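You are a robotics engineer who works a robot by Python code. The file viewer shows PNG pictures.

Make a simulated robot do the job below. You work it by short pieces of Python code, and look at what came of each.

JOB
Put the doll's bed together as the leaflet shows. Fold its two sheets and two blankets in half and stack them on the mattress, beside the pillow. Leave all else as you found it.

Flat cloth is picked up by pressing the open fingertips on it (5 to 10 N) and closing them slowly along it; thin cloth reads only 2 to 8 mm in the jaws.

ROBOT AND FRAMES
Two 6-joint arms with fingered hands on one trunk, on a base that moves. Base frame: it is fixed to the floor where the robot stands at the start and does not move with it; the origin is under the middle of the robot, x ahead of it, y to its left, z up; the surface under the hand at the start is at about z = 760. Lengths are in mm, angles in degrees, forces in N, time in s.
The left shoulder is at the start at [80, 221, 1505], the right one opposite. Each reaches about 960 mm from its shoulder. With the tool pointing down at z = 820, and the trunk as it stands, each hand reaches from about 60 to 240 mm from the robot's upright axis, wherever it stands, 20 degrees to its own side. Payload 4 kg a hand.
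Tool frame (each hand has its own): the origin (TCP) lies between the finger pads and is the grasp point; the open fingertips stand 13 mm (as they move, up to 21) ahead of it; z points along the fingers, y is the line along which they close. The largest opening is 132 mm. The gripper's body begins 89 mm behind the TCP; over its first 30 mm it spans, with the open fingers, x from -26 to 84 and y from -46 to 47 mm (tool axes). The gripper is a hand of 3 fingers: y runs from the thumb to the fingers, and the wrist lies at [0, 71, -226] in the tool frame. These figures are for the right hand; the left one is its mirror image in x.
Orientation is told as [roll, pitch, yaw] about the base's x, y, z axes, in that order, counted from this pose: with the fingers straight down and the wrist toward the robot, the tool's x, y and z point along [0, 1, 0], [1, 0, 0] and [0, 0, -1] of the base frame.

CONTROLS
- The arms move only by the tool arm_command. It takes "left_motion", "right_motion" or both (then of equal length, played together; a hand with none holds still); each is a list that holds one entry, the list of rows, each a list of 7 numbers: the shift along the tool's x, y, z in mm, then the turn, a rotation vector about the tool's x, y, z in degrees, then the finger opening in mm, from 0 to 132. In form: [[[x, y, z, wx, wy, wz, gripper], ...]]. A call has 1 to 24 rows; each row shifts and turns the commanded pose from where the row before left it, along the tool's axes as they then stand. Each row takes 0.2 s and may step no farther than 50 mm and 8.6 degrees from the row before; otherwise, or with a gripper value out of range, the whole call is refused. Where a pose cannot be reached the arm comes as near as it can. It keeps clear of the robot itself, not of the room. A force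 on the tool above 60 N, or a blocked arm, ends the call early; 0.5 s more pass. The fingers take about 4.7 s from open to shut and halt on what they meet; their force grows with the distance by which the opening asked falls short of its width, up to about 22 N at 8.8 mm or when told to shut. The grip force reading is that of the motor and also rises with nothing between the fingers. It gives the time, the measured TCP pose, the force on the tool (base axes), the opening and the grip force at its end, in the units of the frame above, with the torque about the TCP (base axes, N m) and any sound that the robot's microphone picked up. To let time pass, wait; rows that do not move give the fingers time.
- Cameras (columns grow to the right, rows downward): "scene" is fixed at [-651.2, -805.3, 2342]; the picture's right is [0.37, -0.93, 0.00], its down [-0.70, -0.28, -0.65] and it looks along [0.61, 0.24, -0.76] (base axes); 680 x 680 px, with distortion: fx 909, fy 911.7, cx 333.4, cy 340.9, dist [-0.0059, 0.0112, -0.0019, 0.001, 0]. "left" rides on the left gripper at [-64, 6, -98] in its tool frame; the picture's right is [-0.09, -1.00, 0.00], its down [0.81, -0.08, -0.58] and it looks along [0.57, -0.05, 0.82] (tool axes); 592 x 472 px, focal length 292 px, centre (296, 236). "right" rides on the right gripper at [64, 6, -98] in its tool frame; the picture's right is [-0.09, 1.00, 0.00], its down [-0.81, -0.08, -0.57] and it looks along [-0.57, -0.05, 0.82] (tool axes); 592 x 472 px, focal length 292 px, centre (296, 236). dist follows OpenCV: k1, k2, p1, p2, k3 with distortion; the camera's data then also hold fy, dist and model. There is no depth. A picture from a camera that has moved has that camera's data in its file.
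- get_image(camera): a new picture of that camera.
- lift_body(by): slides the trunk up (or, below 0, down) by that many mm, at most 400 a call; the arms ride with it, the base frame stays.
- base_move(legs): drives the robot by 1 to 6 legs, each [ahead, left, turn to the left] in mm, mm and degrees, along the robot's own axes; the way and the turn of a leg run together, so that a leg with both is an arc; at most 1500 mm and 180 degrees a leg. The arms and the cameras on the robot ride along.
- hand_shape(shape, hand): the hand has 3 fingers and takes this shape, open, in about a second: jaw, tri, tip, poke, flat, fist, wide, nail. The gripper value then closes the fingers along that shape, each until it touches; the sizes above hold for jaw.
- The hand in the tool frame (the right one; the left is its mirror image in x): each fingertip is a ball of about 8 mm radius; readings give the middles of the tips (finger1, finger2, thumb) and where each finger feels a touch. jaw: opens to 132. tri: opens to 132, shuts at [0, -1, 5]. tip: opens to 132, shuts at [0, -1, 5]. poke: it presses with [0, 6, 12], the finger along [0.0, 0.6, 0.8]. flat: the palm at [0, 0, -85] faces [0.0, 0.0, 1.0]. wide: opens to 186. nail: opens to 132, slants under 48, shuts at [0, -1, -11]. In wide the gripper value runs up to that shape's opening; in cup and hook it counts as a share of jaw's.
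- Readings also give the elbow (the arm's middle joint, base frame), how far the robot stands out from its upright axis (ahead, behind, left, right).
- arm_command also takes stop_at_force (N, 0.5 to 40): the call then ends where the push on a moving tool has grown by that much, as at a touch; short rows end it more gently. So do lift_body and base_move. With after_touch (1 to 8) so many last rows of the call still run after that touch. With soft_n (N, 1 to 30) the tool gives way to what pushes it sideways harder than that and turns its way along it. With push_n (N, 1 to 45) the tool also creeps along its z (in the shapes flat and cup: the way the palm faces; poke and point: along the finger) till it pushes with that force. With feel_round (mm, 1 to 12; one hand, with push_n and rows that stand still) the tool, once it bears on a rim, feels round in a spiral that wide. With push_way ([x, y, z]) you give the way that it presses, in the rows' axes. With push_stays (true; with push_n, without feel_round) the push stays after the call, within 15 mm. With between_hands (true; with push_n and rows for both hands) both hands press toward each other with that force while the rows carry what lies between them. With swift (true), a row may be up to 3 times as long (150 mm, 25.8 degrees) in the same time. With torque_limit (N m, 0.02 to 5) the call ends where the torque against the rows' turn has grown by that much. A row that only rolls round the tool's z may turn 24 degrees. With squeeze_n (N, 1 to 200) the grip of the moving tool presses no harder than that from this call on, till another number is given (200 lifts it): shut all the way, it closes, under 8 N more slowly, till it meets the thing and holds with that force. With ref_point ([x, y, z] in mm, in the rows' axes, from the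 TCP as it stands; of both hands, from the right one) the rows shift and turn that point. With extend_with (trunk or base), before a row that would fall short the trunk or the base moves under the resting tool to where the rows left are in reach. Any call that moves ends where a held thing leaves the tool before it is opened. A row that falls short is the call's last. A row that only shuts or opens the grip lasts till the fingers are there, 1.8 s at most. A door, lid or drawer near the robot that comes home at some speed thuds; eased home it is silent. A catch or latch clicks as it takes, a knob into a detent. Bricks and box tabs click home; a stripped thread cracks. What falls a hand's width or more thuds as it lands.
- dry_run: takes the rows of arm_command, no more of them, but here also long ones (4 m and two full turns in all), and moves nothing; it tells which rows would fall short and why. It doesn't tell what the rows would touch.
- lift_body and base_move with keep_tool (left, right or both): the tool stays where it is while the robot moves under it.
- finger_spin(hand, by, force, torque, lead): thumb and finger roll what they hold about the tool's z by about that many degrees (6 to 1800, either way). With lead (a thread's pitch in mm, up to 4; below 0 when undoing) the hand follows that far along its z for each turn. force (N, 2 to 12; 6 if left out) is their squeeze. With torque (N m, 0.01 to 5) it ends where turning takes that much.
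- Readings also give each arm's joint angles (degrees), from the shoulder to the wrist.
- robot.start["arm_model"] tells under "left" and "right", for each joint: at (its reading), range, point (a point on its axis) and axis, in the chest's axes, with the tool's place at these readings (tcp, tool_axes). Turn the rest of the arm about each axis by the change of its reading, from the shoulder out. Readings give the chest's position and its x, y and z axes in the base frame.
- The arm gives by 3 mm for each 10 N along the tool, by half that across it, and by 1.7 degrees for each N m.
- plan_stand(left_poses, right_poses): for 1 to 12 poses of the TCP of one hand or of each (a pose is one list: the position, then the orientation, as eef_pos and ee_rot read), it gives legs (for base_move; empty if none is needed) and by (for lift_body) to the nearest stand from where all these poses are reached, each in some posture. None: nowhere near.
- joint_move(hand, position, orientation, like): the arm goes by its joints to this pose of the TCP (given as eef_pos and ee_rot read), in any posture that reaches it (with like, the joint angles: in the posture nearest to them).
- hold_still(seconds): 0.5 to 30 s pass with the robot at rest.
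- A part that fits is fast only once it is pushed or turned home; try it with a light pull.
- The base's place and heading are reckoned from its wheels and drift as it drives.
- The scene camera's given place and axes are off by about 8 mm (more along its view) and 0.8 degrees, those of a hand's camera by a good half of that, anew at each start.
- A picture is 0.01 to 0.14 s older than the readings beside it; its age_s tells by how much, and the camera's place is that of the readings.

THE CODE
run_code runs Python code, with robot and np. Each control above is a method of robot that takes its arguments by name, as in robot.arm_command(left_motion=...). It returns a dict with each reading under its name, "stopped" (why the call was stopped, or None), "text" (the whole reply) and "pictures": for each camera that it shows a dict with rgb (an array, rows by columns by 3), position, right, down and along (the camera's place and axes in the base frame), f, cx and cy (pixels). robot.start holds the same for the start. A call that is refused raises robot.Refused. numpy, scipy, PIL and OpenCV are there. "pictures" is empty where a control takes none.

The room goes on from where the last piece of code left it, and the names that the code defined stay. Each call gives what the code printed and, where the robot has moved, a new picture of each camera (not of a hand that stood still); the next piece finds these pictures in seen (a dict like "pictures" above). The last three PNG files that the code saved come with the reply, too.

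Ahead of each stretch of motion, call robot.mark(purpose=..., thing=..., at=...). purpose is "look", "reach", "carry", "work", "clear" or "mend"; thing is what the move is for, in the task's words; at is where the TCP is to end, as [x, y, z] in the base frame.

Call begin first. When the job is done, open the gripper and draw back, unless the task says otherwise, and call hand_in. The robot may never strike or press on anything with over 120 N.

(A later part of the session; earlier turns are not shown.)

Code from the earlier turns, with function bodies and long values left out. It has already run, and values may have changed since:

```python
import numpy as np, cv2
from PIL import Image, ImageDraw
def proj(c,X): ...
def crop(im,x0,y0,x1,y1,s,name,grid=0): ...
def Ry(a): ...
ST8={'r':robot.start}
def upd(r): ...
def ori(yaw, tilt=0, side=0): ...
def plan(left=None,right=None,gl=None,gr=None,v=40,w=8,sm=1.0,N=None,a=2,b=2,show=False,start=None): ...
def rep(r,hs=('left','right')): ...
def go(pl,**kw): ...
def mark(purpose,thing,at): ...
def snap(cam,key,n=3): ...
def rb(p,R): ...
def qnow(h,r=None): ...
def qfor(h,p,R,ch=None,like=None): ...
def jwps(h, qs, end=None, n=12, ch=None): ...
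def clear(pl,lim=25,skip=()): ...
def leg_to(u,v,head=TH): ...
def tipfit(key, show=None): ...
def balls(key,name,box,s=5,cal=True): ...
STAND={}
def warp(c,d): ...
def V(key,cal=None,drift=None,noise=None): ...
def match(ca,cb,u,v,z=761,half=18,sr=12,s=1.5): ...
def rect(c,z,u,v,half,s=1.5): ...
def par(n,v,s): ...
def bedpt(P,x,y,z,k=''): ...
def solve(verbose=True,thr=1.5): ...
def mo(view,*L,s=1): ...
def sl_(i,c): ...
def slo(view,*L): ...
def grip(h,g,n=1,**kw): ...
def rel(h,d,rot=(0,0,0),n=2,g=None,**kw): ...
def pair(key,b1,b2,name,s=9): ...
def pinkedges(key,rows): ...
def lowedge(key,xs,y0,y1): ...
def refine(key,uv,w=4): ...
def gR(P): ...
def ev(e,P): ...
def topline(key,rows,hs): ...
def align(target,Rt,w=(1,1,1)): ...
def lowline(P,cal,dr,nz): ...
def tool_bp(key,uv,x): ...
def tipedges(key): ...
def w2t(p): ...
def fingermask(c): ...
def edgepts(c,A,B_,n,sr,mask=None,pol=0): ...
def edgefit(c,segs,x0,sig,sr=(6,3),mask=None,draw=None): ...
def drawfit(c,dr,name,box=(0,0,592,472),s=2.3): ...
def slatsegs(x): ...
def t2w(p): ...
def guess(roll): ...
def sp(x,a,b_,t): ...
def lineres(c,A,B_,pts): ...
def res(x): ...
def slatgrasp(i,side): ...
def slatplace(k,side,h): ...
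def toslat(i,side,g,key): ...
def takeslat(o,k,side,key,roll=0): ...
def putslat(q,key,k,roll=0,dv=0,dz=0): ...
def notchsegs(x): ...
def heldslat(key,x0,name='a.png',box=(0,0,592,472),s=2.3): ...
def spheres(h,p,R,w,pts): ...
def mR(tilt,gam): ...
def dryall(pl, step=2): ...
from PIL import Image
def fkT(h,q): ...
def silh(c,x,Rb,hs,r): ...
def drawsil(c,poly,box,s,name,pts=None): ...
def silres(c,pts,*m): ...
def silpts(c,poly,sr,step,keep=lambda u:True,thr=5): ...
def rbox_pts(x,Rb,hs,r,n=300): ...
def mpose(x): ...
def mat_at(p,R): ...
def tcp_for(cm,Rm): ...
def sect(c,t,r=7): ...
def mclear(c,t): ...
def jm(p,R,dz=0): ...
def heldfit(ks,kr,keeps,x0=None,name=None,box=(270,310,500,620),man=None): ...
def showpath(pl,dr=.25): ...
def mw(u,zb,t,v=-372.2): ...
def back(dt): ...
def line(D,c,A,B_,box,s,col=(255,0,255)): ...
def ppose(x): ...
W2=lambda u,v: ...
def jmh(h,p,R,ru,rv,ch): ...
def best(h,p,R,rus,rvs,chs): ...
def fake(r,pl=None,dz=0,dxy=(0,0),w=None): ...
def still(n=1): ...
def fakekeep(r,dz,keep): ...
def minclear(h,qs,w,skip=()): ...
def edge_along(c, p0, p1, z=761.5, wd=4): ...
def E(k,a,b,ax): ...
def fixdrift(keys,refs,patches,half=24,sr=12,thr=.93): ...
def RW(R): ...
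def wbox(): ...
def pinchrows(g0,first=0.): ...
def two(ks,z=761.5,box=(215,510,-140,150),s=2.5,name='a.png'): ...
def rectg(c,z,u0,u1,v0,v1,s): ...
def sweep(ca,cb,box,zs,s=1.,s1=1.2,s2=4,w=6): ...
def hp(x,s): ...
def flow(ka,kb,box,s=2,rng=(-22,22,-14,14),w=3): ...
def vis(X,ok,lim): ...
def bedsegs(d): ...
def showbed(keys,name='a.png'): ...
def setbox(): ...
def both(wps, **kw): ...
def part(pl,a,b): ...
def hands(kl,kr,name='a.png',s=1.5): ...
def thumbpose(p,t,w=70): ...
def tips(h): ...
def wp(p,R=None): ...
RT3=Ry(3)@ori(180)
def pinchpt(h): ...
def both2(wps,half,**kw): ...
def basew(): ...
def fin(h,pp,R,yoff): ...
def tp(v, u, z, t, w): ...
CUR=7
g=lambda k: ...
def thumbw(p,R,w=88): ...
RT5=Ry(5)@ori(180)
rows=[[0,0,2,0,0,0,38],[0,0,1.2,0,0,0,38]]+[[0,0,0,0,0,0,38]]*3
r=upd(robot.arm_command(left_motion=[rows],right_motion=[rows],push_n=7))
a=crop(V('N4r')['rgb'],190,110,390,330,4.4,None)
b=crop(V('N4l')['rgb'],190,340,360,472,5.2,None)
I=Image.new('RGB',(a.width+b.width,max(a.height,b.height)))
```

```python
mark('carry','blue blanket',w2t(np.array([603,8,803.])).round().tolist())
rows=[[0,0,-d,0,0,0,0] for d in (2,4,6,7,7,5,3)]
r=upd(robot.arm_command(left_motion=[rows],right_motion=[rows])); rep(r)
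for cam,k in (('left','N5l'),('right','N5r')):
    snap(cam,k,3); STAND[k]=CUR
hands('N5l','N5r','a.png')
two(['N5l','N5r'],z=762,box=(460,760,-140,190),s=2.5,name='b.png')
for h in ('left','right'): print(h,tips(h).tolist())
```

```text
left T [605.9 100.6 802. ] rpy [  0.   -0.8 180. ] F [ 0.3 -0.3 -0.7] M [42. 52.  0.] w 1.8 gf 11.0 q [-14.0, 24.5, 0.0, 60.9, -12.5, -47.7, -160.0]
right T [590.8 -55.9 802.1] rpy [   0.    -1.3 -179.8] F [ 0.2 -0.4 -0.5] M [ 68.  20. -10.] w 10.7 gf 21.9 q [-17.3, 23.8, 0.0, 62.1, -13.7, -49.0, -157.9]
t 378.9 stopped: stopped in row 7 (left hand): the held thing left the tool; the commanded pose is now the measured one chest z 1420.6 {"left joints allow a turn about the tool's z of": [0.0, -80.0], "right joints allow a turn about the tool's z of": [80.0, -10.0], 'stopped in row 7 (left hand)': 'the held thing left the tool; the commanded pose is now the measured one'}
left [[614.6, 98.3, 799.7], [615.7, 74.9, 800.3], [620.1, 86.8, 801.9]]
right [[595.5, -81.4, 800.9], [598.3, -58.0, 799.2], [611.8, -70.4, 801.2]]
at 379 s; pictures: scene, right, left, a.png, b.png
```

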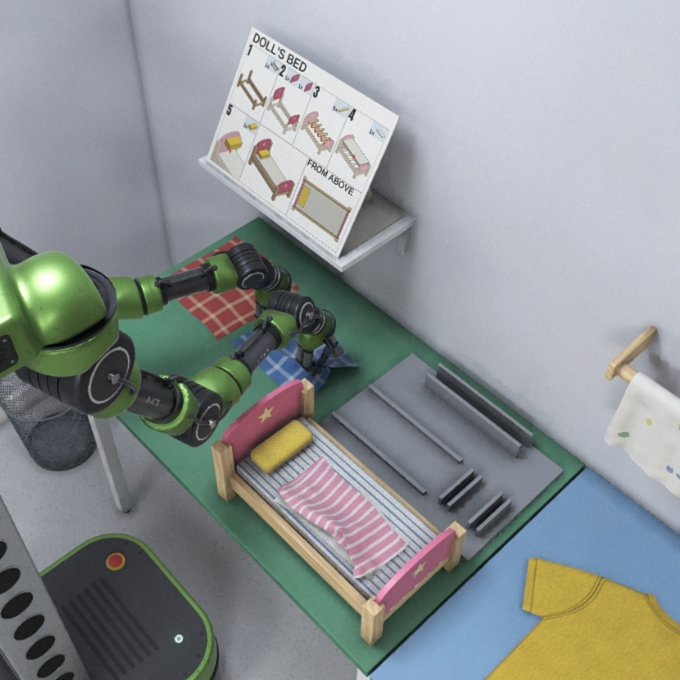

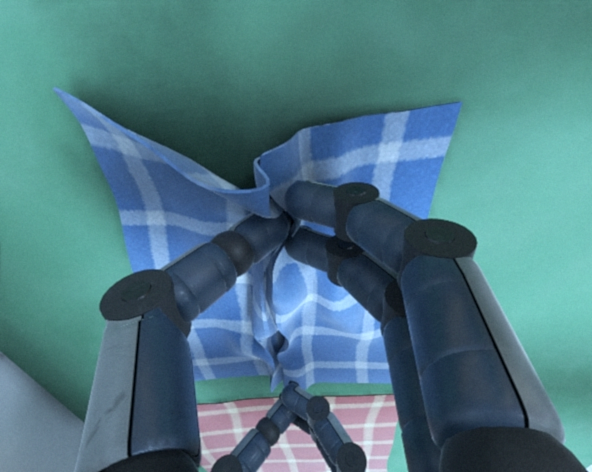

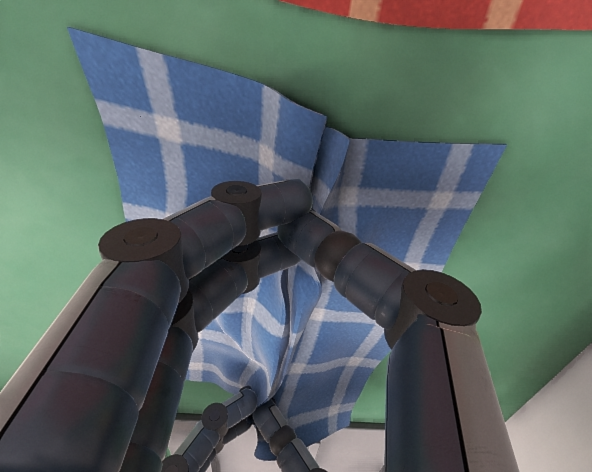

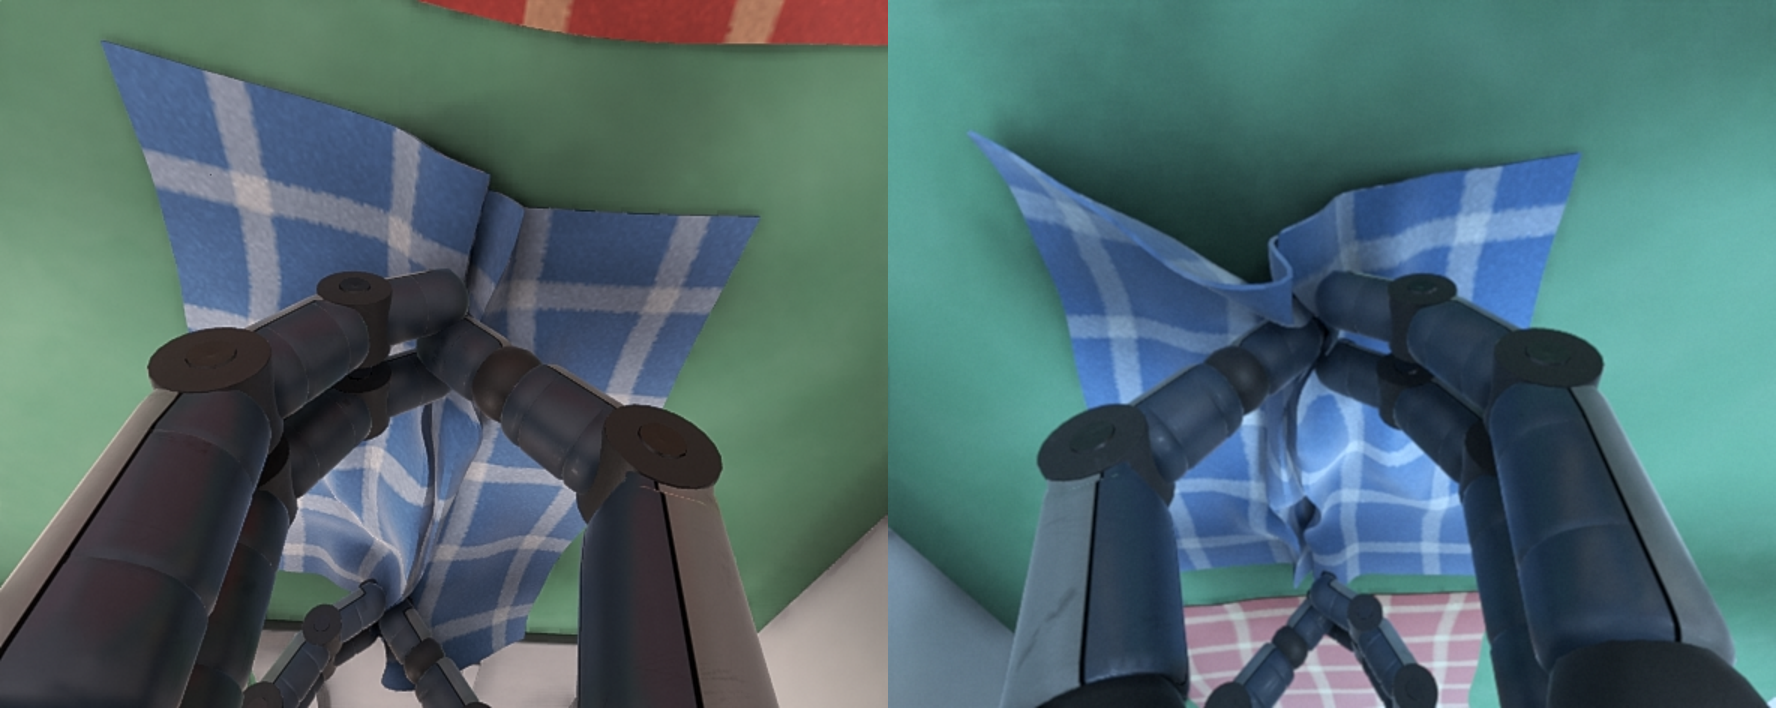

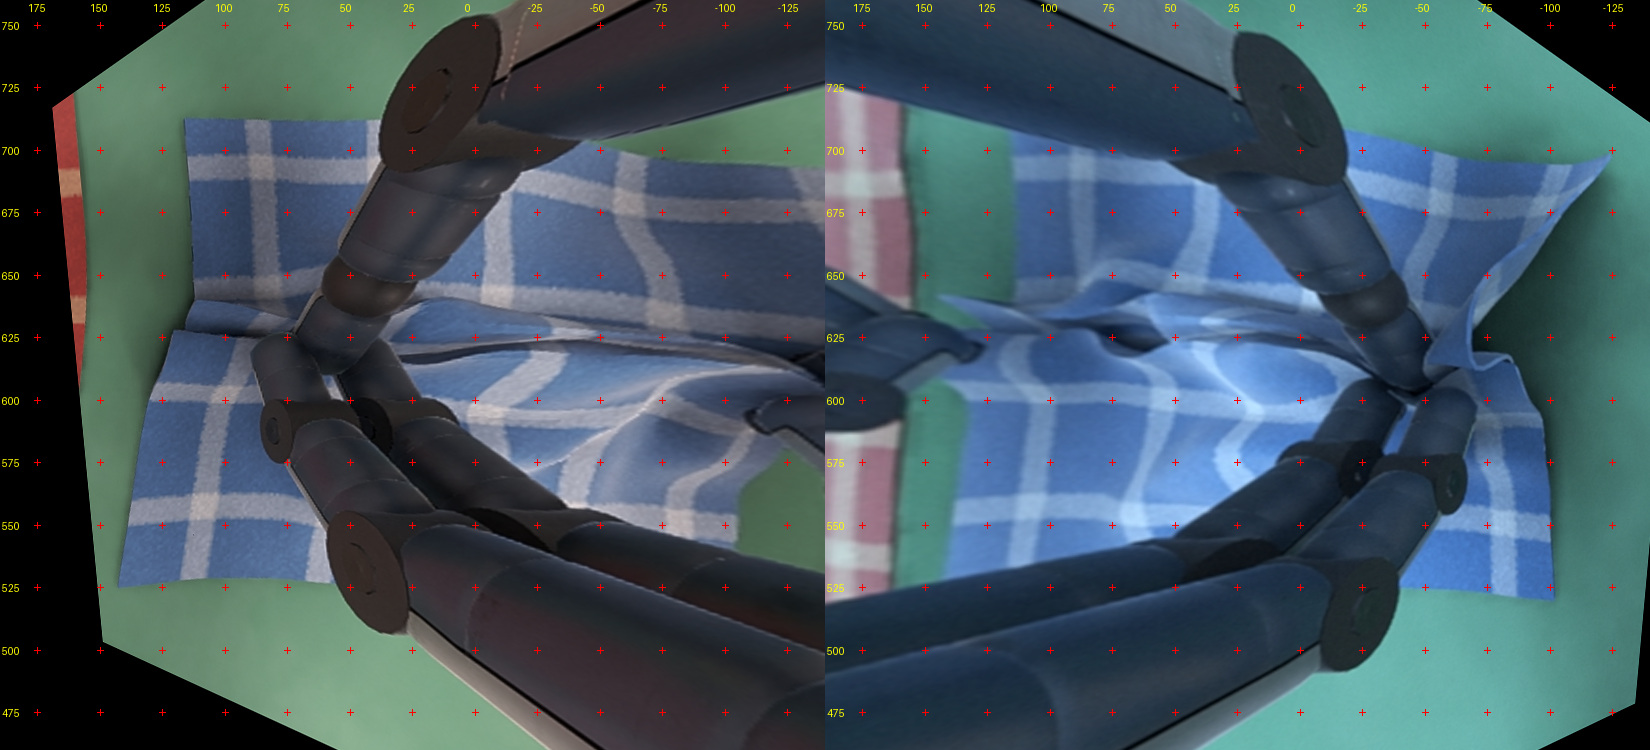

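```python
def gam(I,g=.7): return Image.fromarray((255*(np.array(I)/255.)**g).astype(np.uint8))
a=crop(V('N5r')['rgb'],190,120,370,400,4.4,None); b=crop(V('N5l')['rgb'],180,220,380,472,4.9,None)
I=Image.new('RGB',(a.width+b.width,max(a.height,b.height))); I.paste(a,(0,0)); I.paste(b,(a.width,0)); gam(I).save('a.png')
a=crop(V('N5l')['rgb'],240,70,400,260,5.5,None); b=crop(V('N5r')['rgb'],210,290,350,410,6.5,None)
I=Image.new('RGB',(a.width+b.width,max(a.height,b.height))); I.paste(a,(0,0)); I.paste(b,(a.width,0)); gam(I).save('b.png')
snap('scene','N5s',4); STAND['N5s']=CUR
crop(V('N5s')['rgb'],225,315,375,405,9,'c.png')
```

```text
at 379 s; pictures: a.png, b.png, c.png
```

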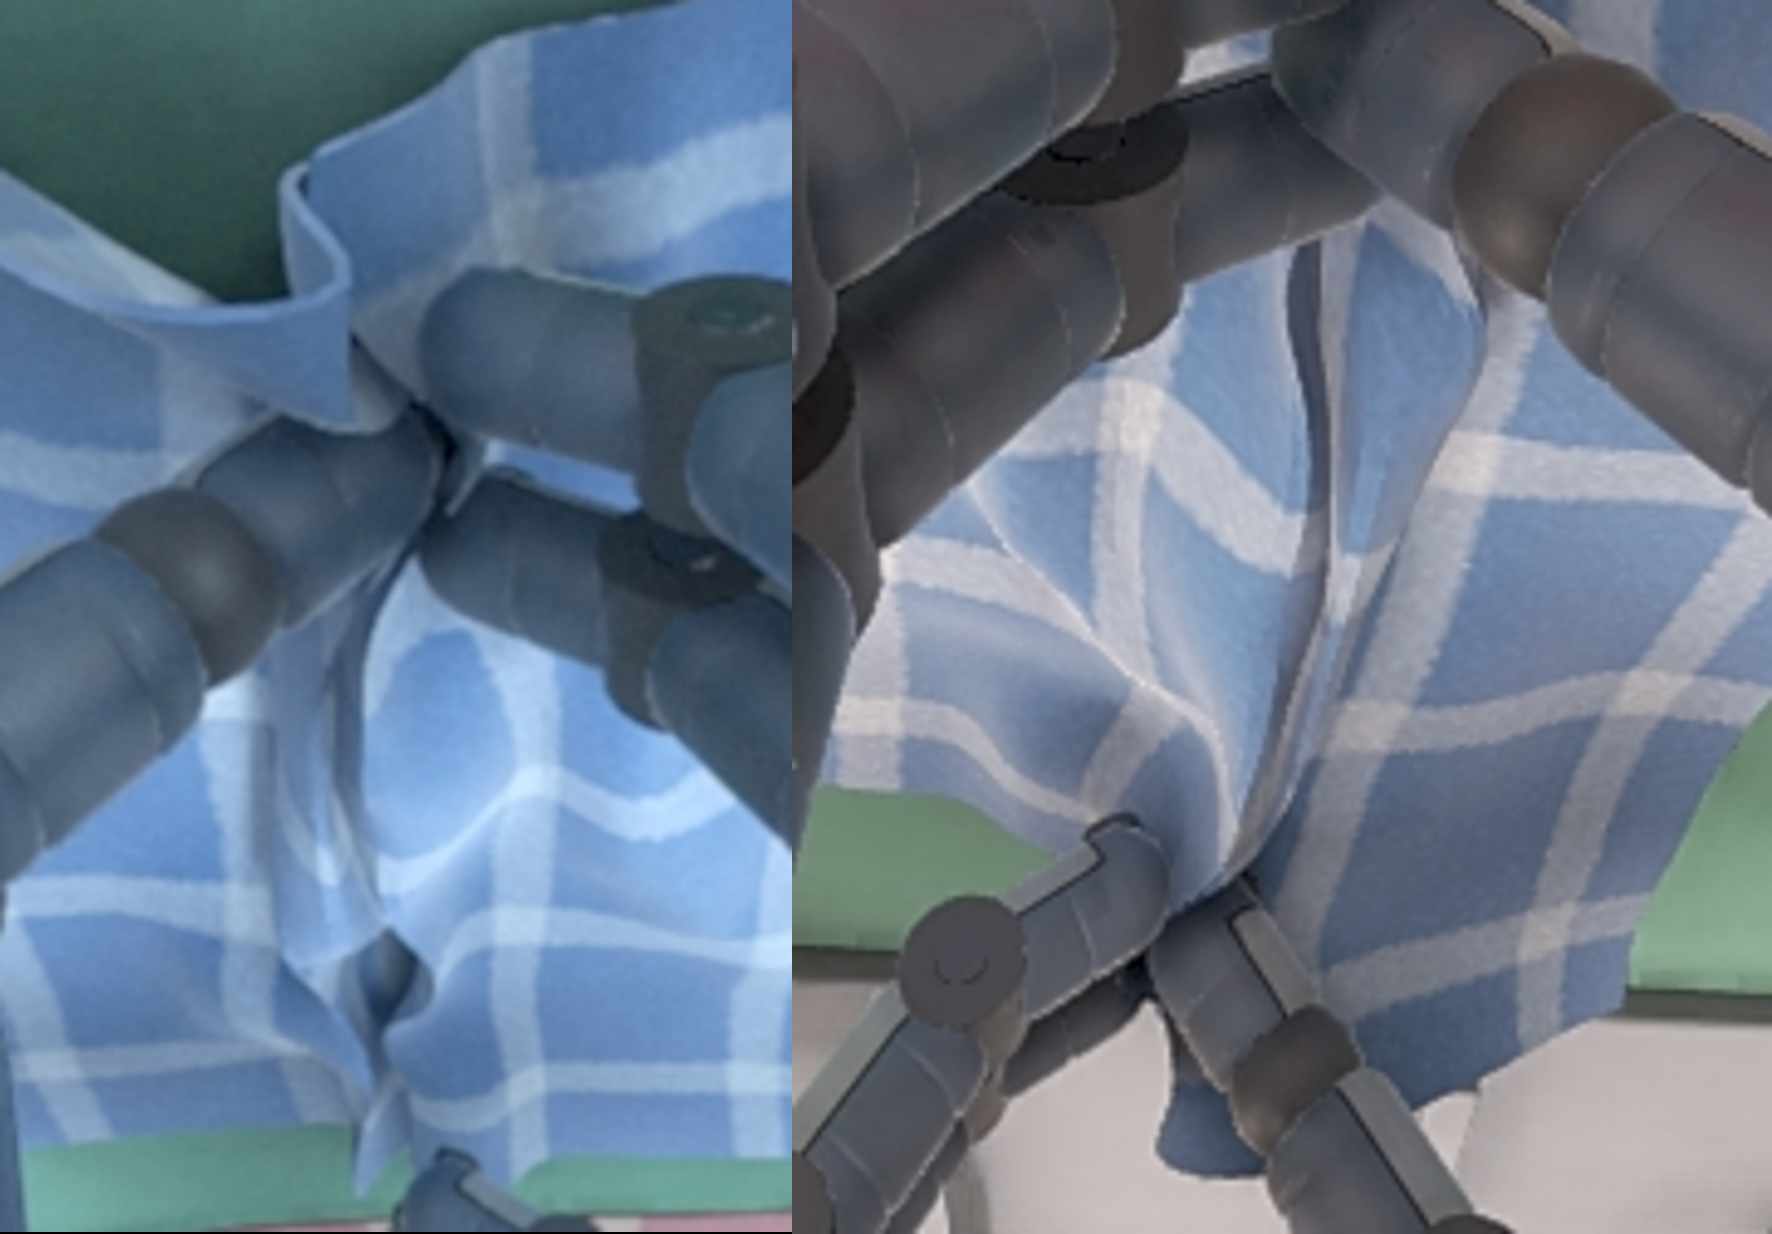

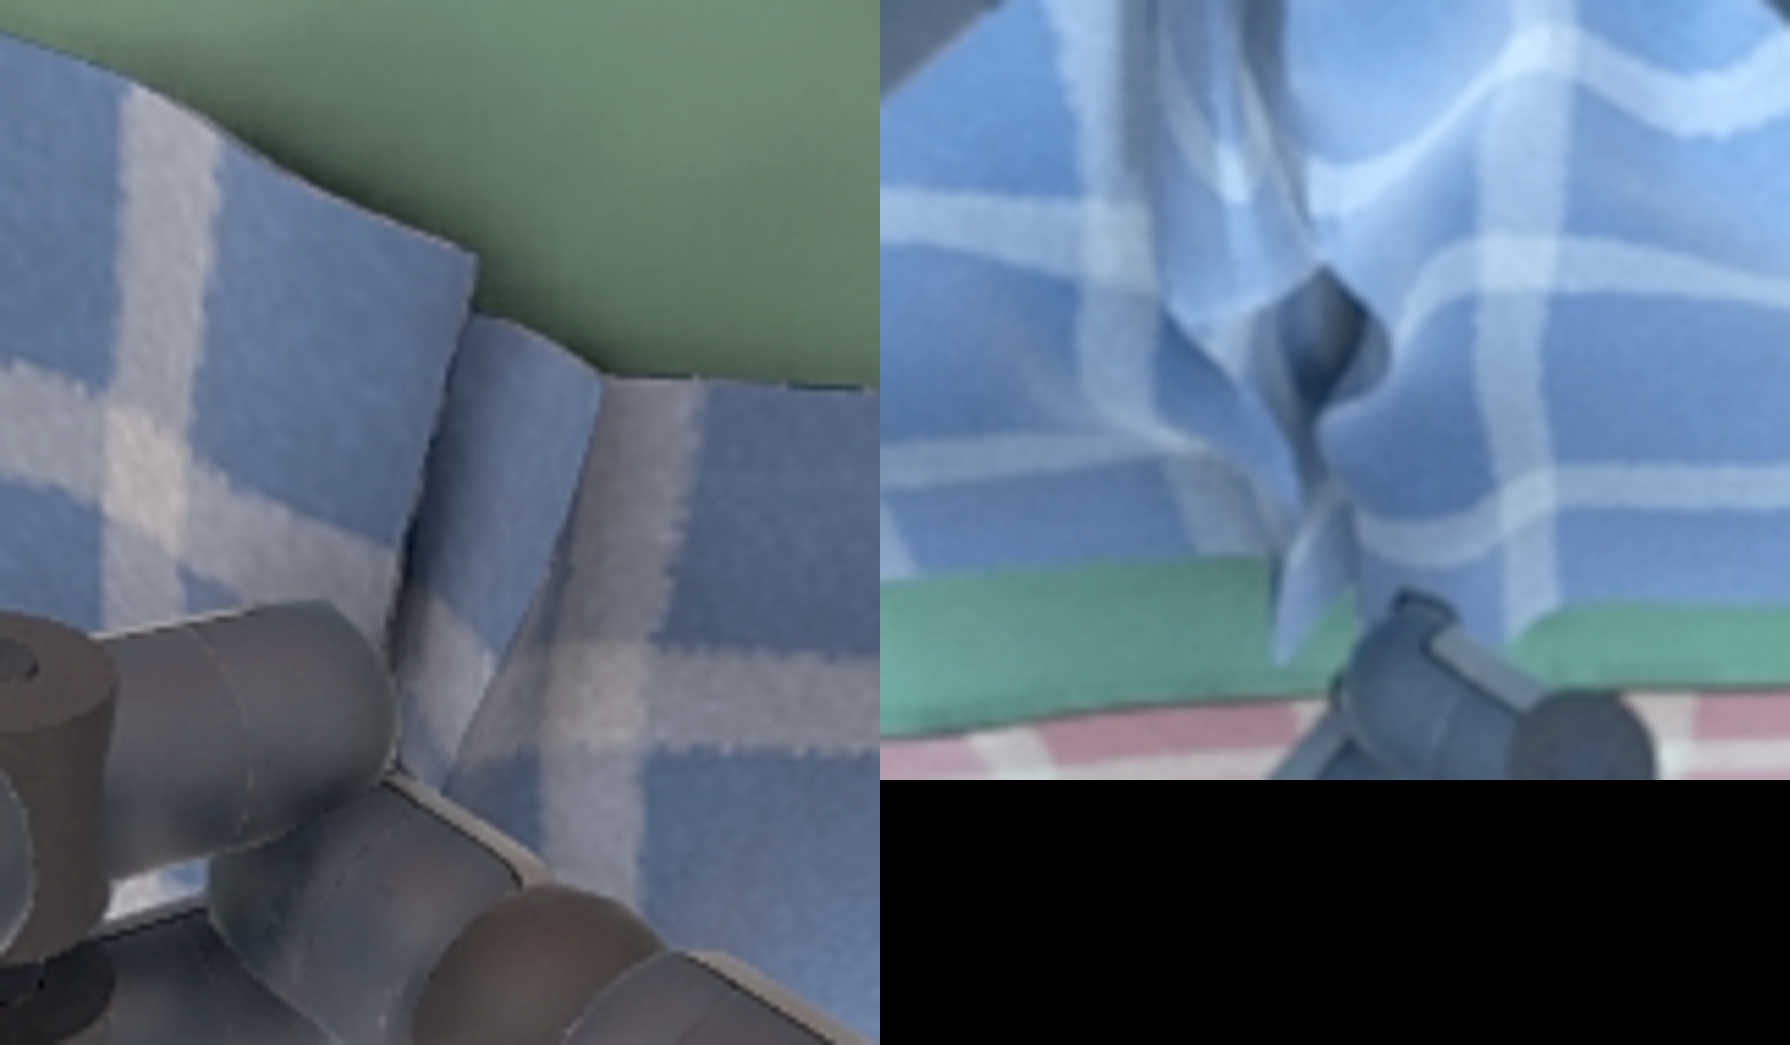

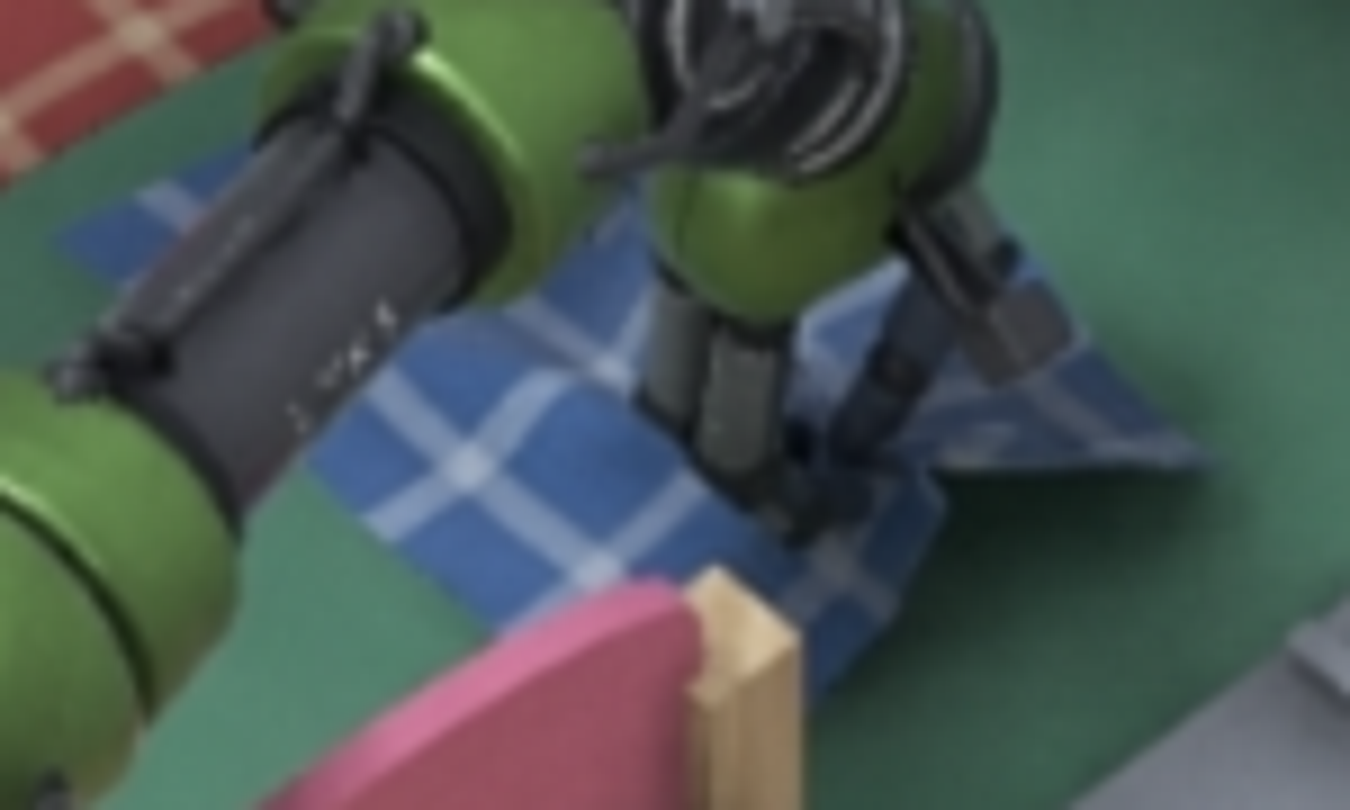

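```python
mark('mend','blue blanket',w2t(np.array([596,-70,847.])).round().tolist())
R0=ori(180)
pl=plan(left=[wp((614,84,818),R0),wp((617,82,826),R0)],right=[wp((597,-69,825),Ry(1.3)@R0),wp((597,-67,847),Ry(1.3)@R0)],gl=46,gr=0,v=7,w=2,sm=.7)
for row in pl['left']['rows']: row[6]=46
print({h:len(pl[h]['rows']) for h in pl}); clear(pl); ok=dryall(pl)
if ok:
    go(pl)
    for cam,k in (('left','N6l'),('right','N6r')):
        snap(cam,k,3); STAND[k]=CUR
    hands('N6l','N6r','a.png')
    two(['N6l','N6r'],z=762,box=(460,760,-140,190),s=2.5,name='b.png')
    for h in ('left','right'): print(h,tips(h).tolist())
```

```text
left N 9 step 3.6 0.2 ikerr 0.0 margins [ 93.  91.  58. 151.  64.  12.] dq 1.0 qend [ -14.   25.   64.  -13.  -51. -160.]
right N 9 step 6.4 0.0 ikerr 0.1 margins [ 89.  90.  59. 150.  58.  12.] dq 1.0 qend [ -18.   24.   70.  -13.  -57. -160.]
{'left': 9, 'right': 9}
left clearance {}
right clearance {}
arm to arm (35, 'wrist', 'wrist', 8)
['every row is in reach']
left T [610.6  95.7 825.8] rpy [  0.   -0.2 180. ] F [ 1.   0.2 -0.3] M [-43. 167. -20.] w 44.7 gf 0.1 q [-14.5, 24.5, 0.0, 64.9, -12.5, -51.1, -160.4]
right T [590.6 -53.5 847.1] rpy [   0.    -1.2 -179.8] F [-0.5 -0.  -0.8] M [   5. -108.    0.] w 10.7 gf 22.3 q [-17.6, 22.9, 0.0, 71.0, -12.5, -56.9, -159.9]
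t 381.2 stopped: None chest z 1420.6 {"left joints allow a turn about the tool's z of": [0.0, -90.0], "right joints allow a turn about the tool's z of": [100.0, -10.0]}
left [[586.7, 94.1, 821.3], [585.6, 69.9, 819.7], [649.5, 82.2, 820.7]]
right [[595.3, -79.0, 845.9], [598.1, -55.6, 844.2], [611.6, -68.0, 846.2]]
at 381 s; pictures: scene, right, left, a.png, b.png
```

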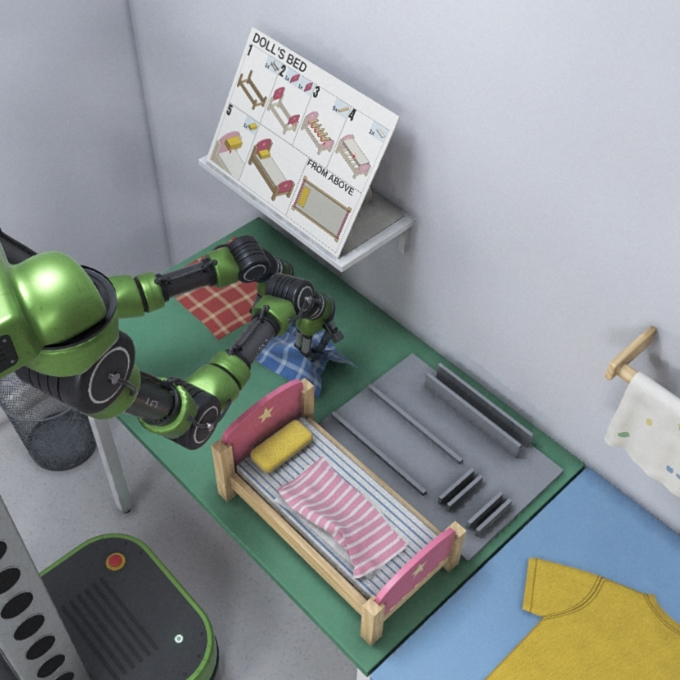

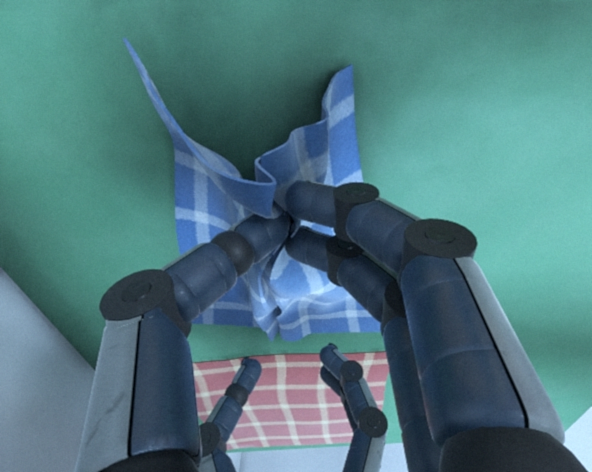

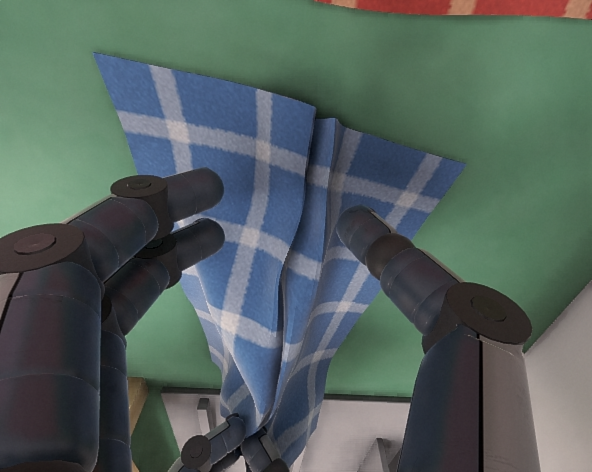

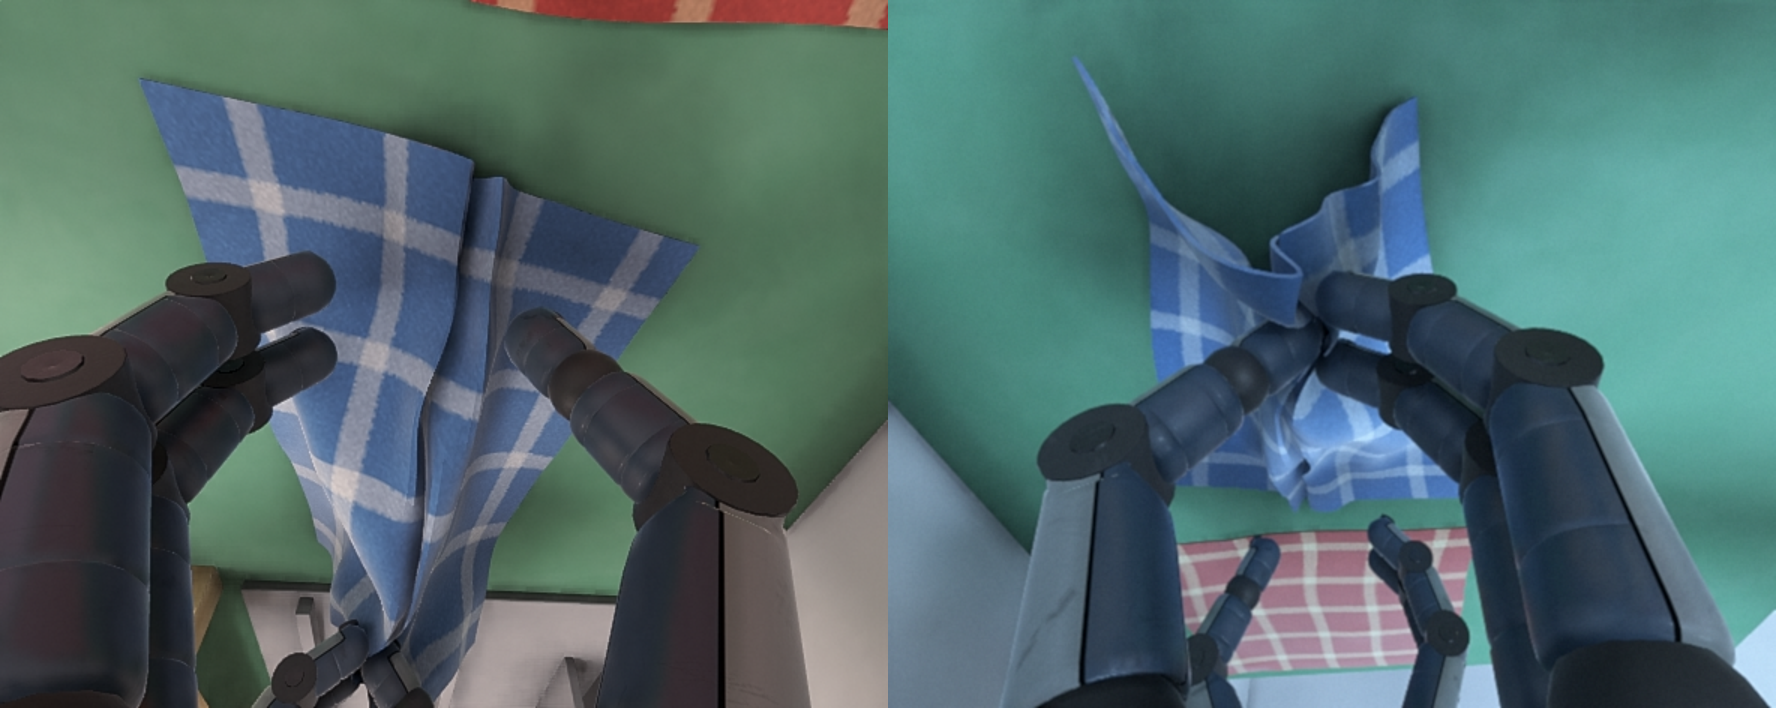

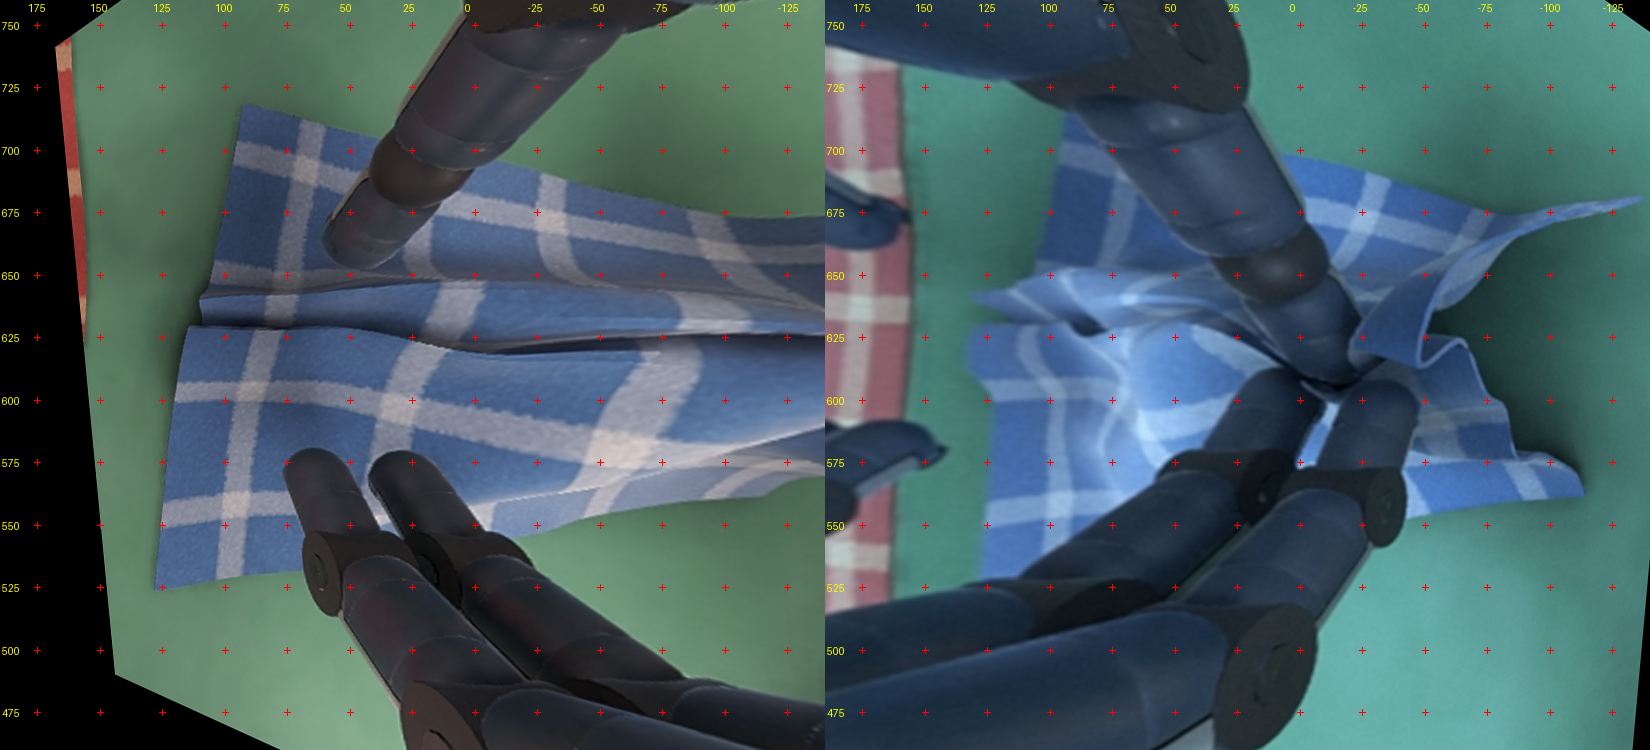

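```python
import cv2
from scipy.ndimage import gaussian_filter, map_coordinates
def topA(k,z,box,s=3):
    u0,u1,v0,v1=box
    U=np.arange(u1,u0,-1/s); Vv=np.arange(v1,v0,-1/s)
    P=np.stack(np.meshgrid(U,Vv,indexing='ij'),-1); P=np.concatenate([P,np.full(P.shape[:2]+(1,),z)],-1)
    c=V(k); uv=np.array(proj(c,P.reshape(-1,3))).reshape(P.shape[:2]+(2,)).astype(np.float32)
    return cv2.remap(c['rgb'].astype(np.float32),uv[...,0],uv[...,1],cv2.INTER_CUBIC),U,Vv
try:
    A,U,Vv=topA('N2l',762,(500,730,-60,60),5)
    Bm,_,_=topA('N2r',762,(500,730,-60,60),5)
    C_,_,_=topA('N3l',762,(500,730,-60,60),5)
    I=Image.fromarray(np.clip(np.concatenate([A,Bm,C_],1),0,255).astype(np.uint8)); D=ImageDraw.Draw(I)
    for u in range(500,731,10):
        y=(730-u)*5; D.text((2,y-5),str(u),fill=(255,255,0))
        for x in range(0,1800,50): D.line([(x,y),(x+3,y)],fill=(255,0,0))
    I.save('a.png')
    for k in ('N2l','N2r','N3l','N3r'): print(k,np.round(V(k)['position'],1))
except Exception as e:
    import traceback; traceback.print_exc()
```

```text
N2l [607.4 146.9 906.9]
N2r [ 592.  -132.3  913.7]
N3l [612.9 149.  875. ]
N3r [ 594.2 -136.4  880.6]
at 381 s; pictures: a.png
```

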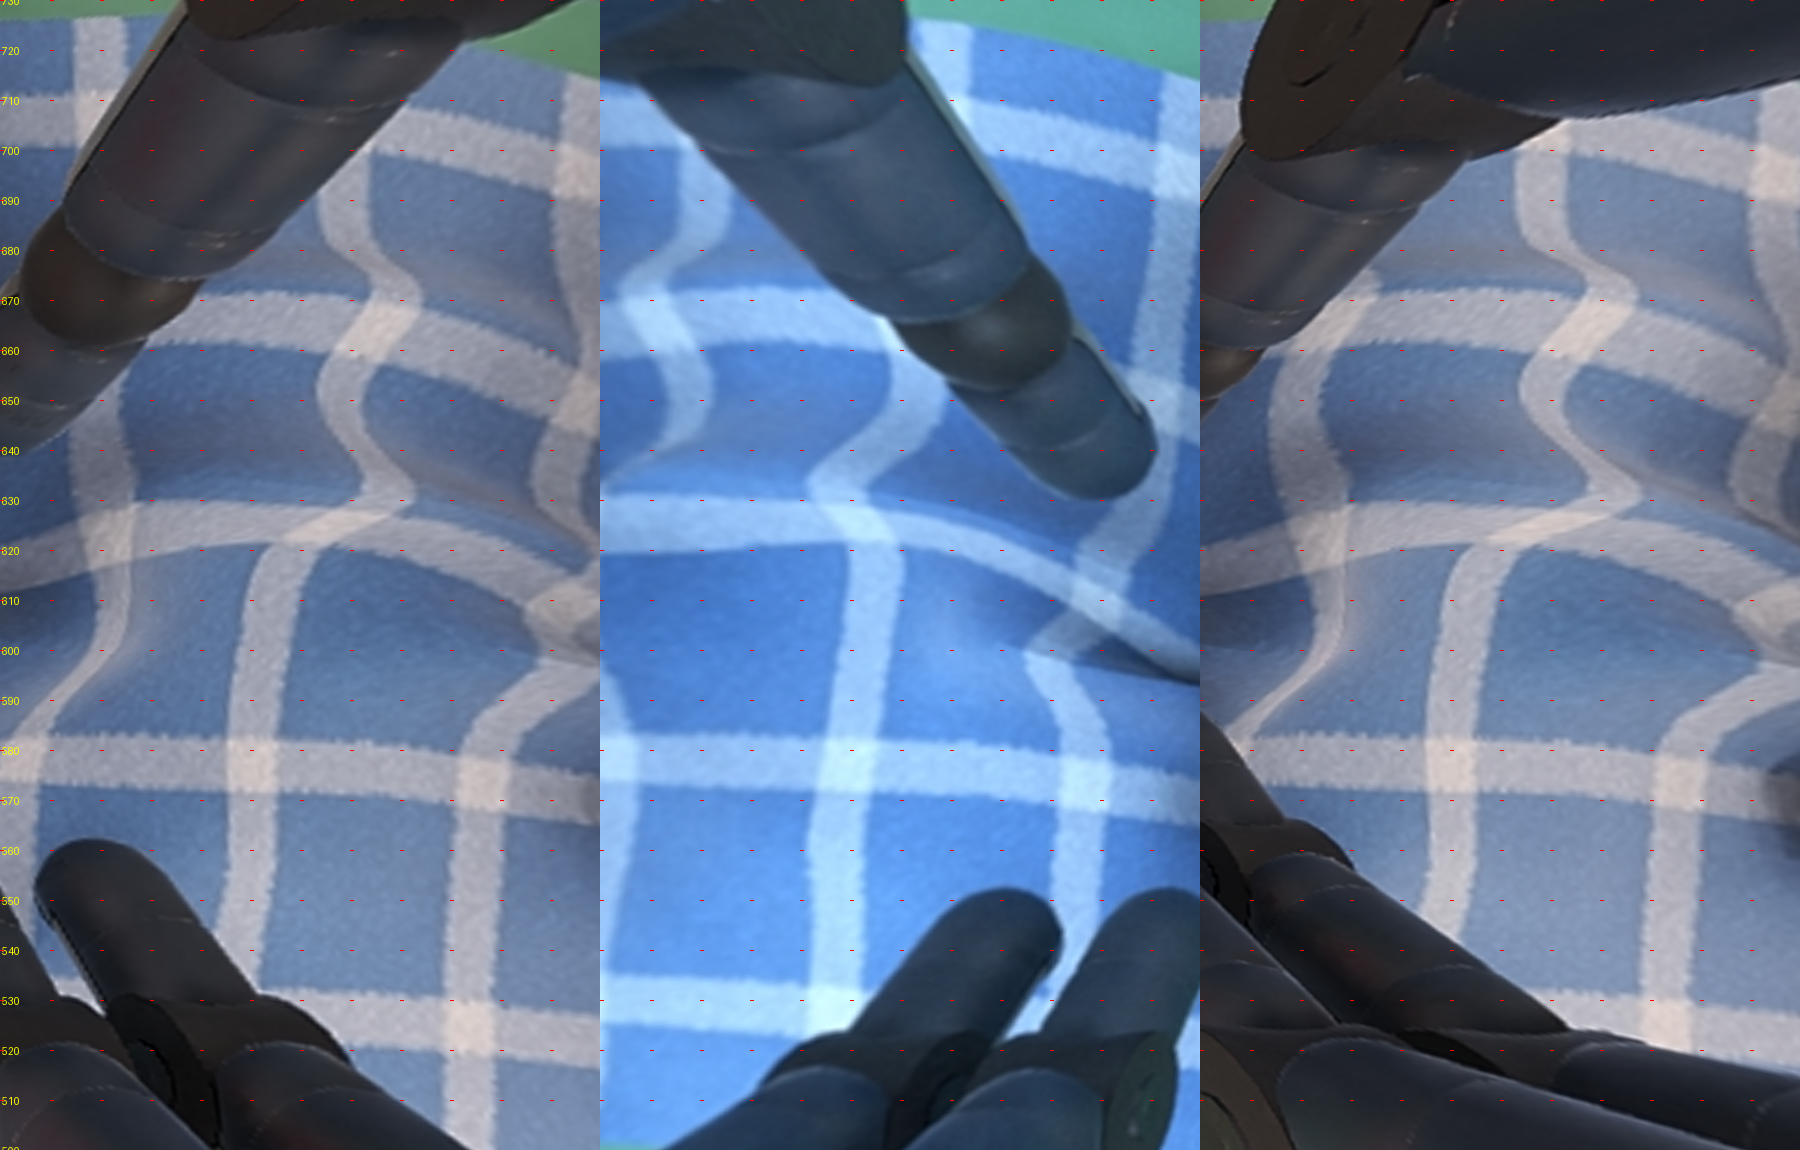

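```python
mark('mend','blue blanket',w2t(np.array([621,-80,777.])).round().tolist())
pl=plan(left=[wp((570,84,815),RT3),thumbw((552,85,786),RT5,40)],right=[wp((611,-75,812),Ry(1.3)@R0),wp((621,-80,777.5),Ry(1.3)@R0)],gl=40,gr=0,v=12,w=2,sm=.7)
print({h:len(pl[h]['rows']) for h in pl}); clear(pl); ok=dryall(pl)
if ok:
    go(pl)
    grip('right',24)
    for cam,k in (('left','N7l'),('right','N7r')):
        snap(cam,k,3); STAND[k]=CUR
    hands('N7l','N7r','a.png')
    two(['N7l','N7r'],z=762,box=(460,760,-160,170),s=2.5,name='b.png')
    for h in ('left','right'): print(h,tips(h).tolist())
```

```text
left N 11 step 11.1 0.6 ikerr 0.1 margins [ 91.  79.  62. 152.  58.  12.] dq 2.0 qend [ -16.   13.   77.  -12.  -57. -159.]
right N 11 step 8.3 0.0 ikerr 0.3 margins [ 90.  90.  45. 150.  59.  12.] dq 3.0 qend [ -16.   30.   47.  -14.  -41. -157.]
{'left': 11, 'right': 11}
left clearance {'table': (18, 'finger', 10)}
right clearance {'table': (5, 'finger', 10)}
arm to arm (36, 'wrist', 'wrist', 0)
['every row is in reach']
left T [516.7  98.7 793.4] rpy [   0.3   -4.8 -180. ] F [ 0.3 -0.6 -0.6] M [118.  31.  20.] w 40.8 gf 0.0 q [-16.5, 12.1, 0.0, 78.1, -11.6, -56.6, -159.2]
right T [614.7 -65.9 777.3] rpy [   0.    -1.2 -179.8] F [0.2 0.1 0.6] M [36. 16. 20.] w 10.7 gf 22.3 q [-15.6, 29.6, 0.0, 48.6, -14.1, -41.1, -157.7]
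t 384.3 stopped: None chest z 1420.6 {"left joints allow a turn about the tool's z of": [10.0, -140.0], "right joints allow a turn about the tool's z of": [50.0, 0.0]}
right T [614.3 -65.9 777.6] rpy [   0.    -1.2 -179.8] F [-0.8  0.6  1.4] M [ -62. -105.   10.] w 23.9 gf 0.1 q [-15.6, 29.5, 0.0, 48.7, -14.1, -41.1, -157.7]
t 385.2 stopped: None chest z 1420.7 {'left_mean force': [-0.12, -0.61, -0.64], 'right_mean force': [0.01, 0.21, 0.54], "right joints allow a turn about the tool's z of": [50.0, 0.0]}
[[[12.2, 19.7, 5.0], [-12.7, 19.9, 5.0], [0.0, -22.1, 4.5]]]
left [[495.4, 97.3, 790.5], [494.6, 72.8, 791.0], [552.1, 84.8, 786.7]]
right [[600.9, -92.0, 773.0], [600.6, -67.1, 773.0], [642.7, -79.7, 772.6]]
at 385 s; pictures: scene, right, left, a.png, b.png
```

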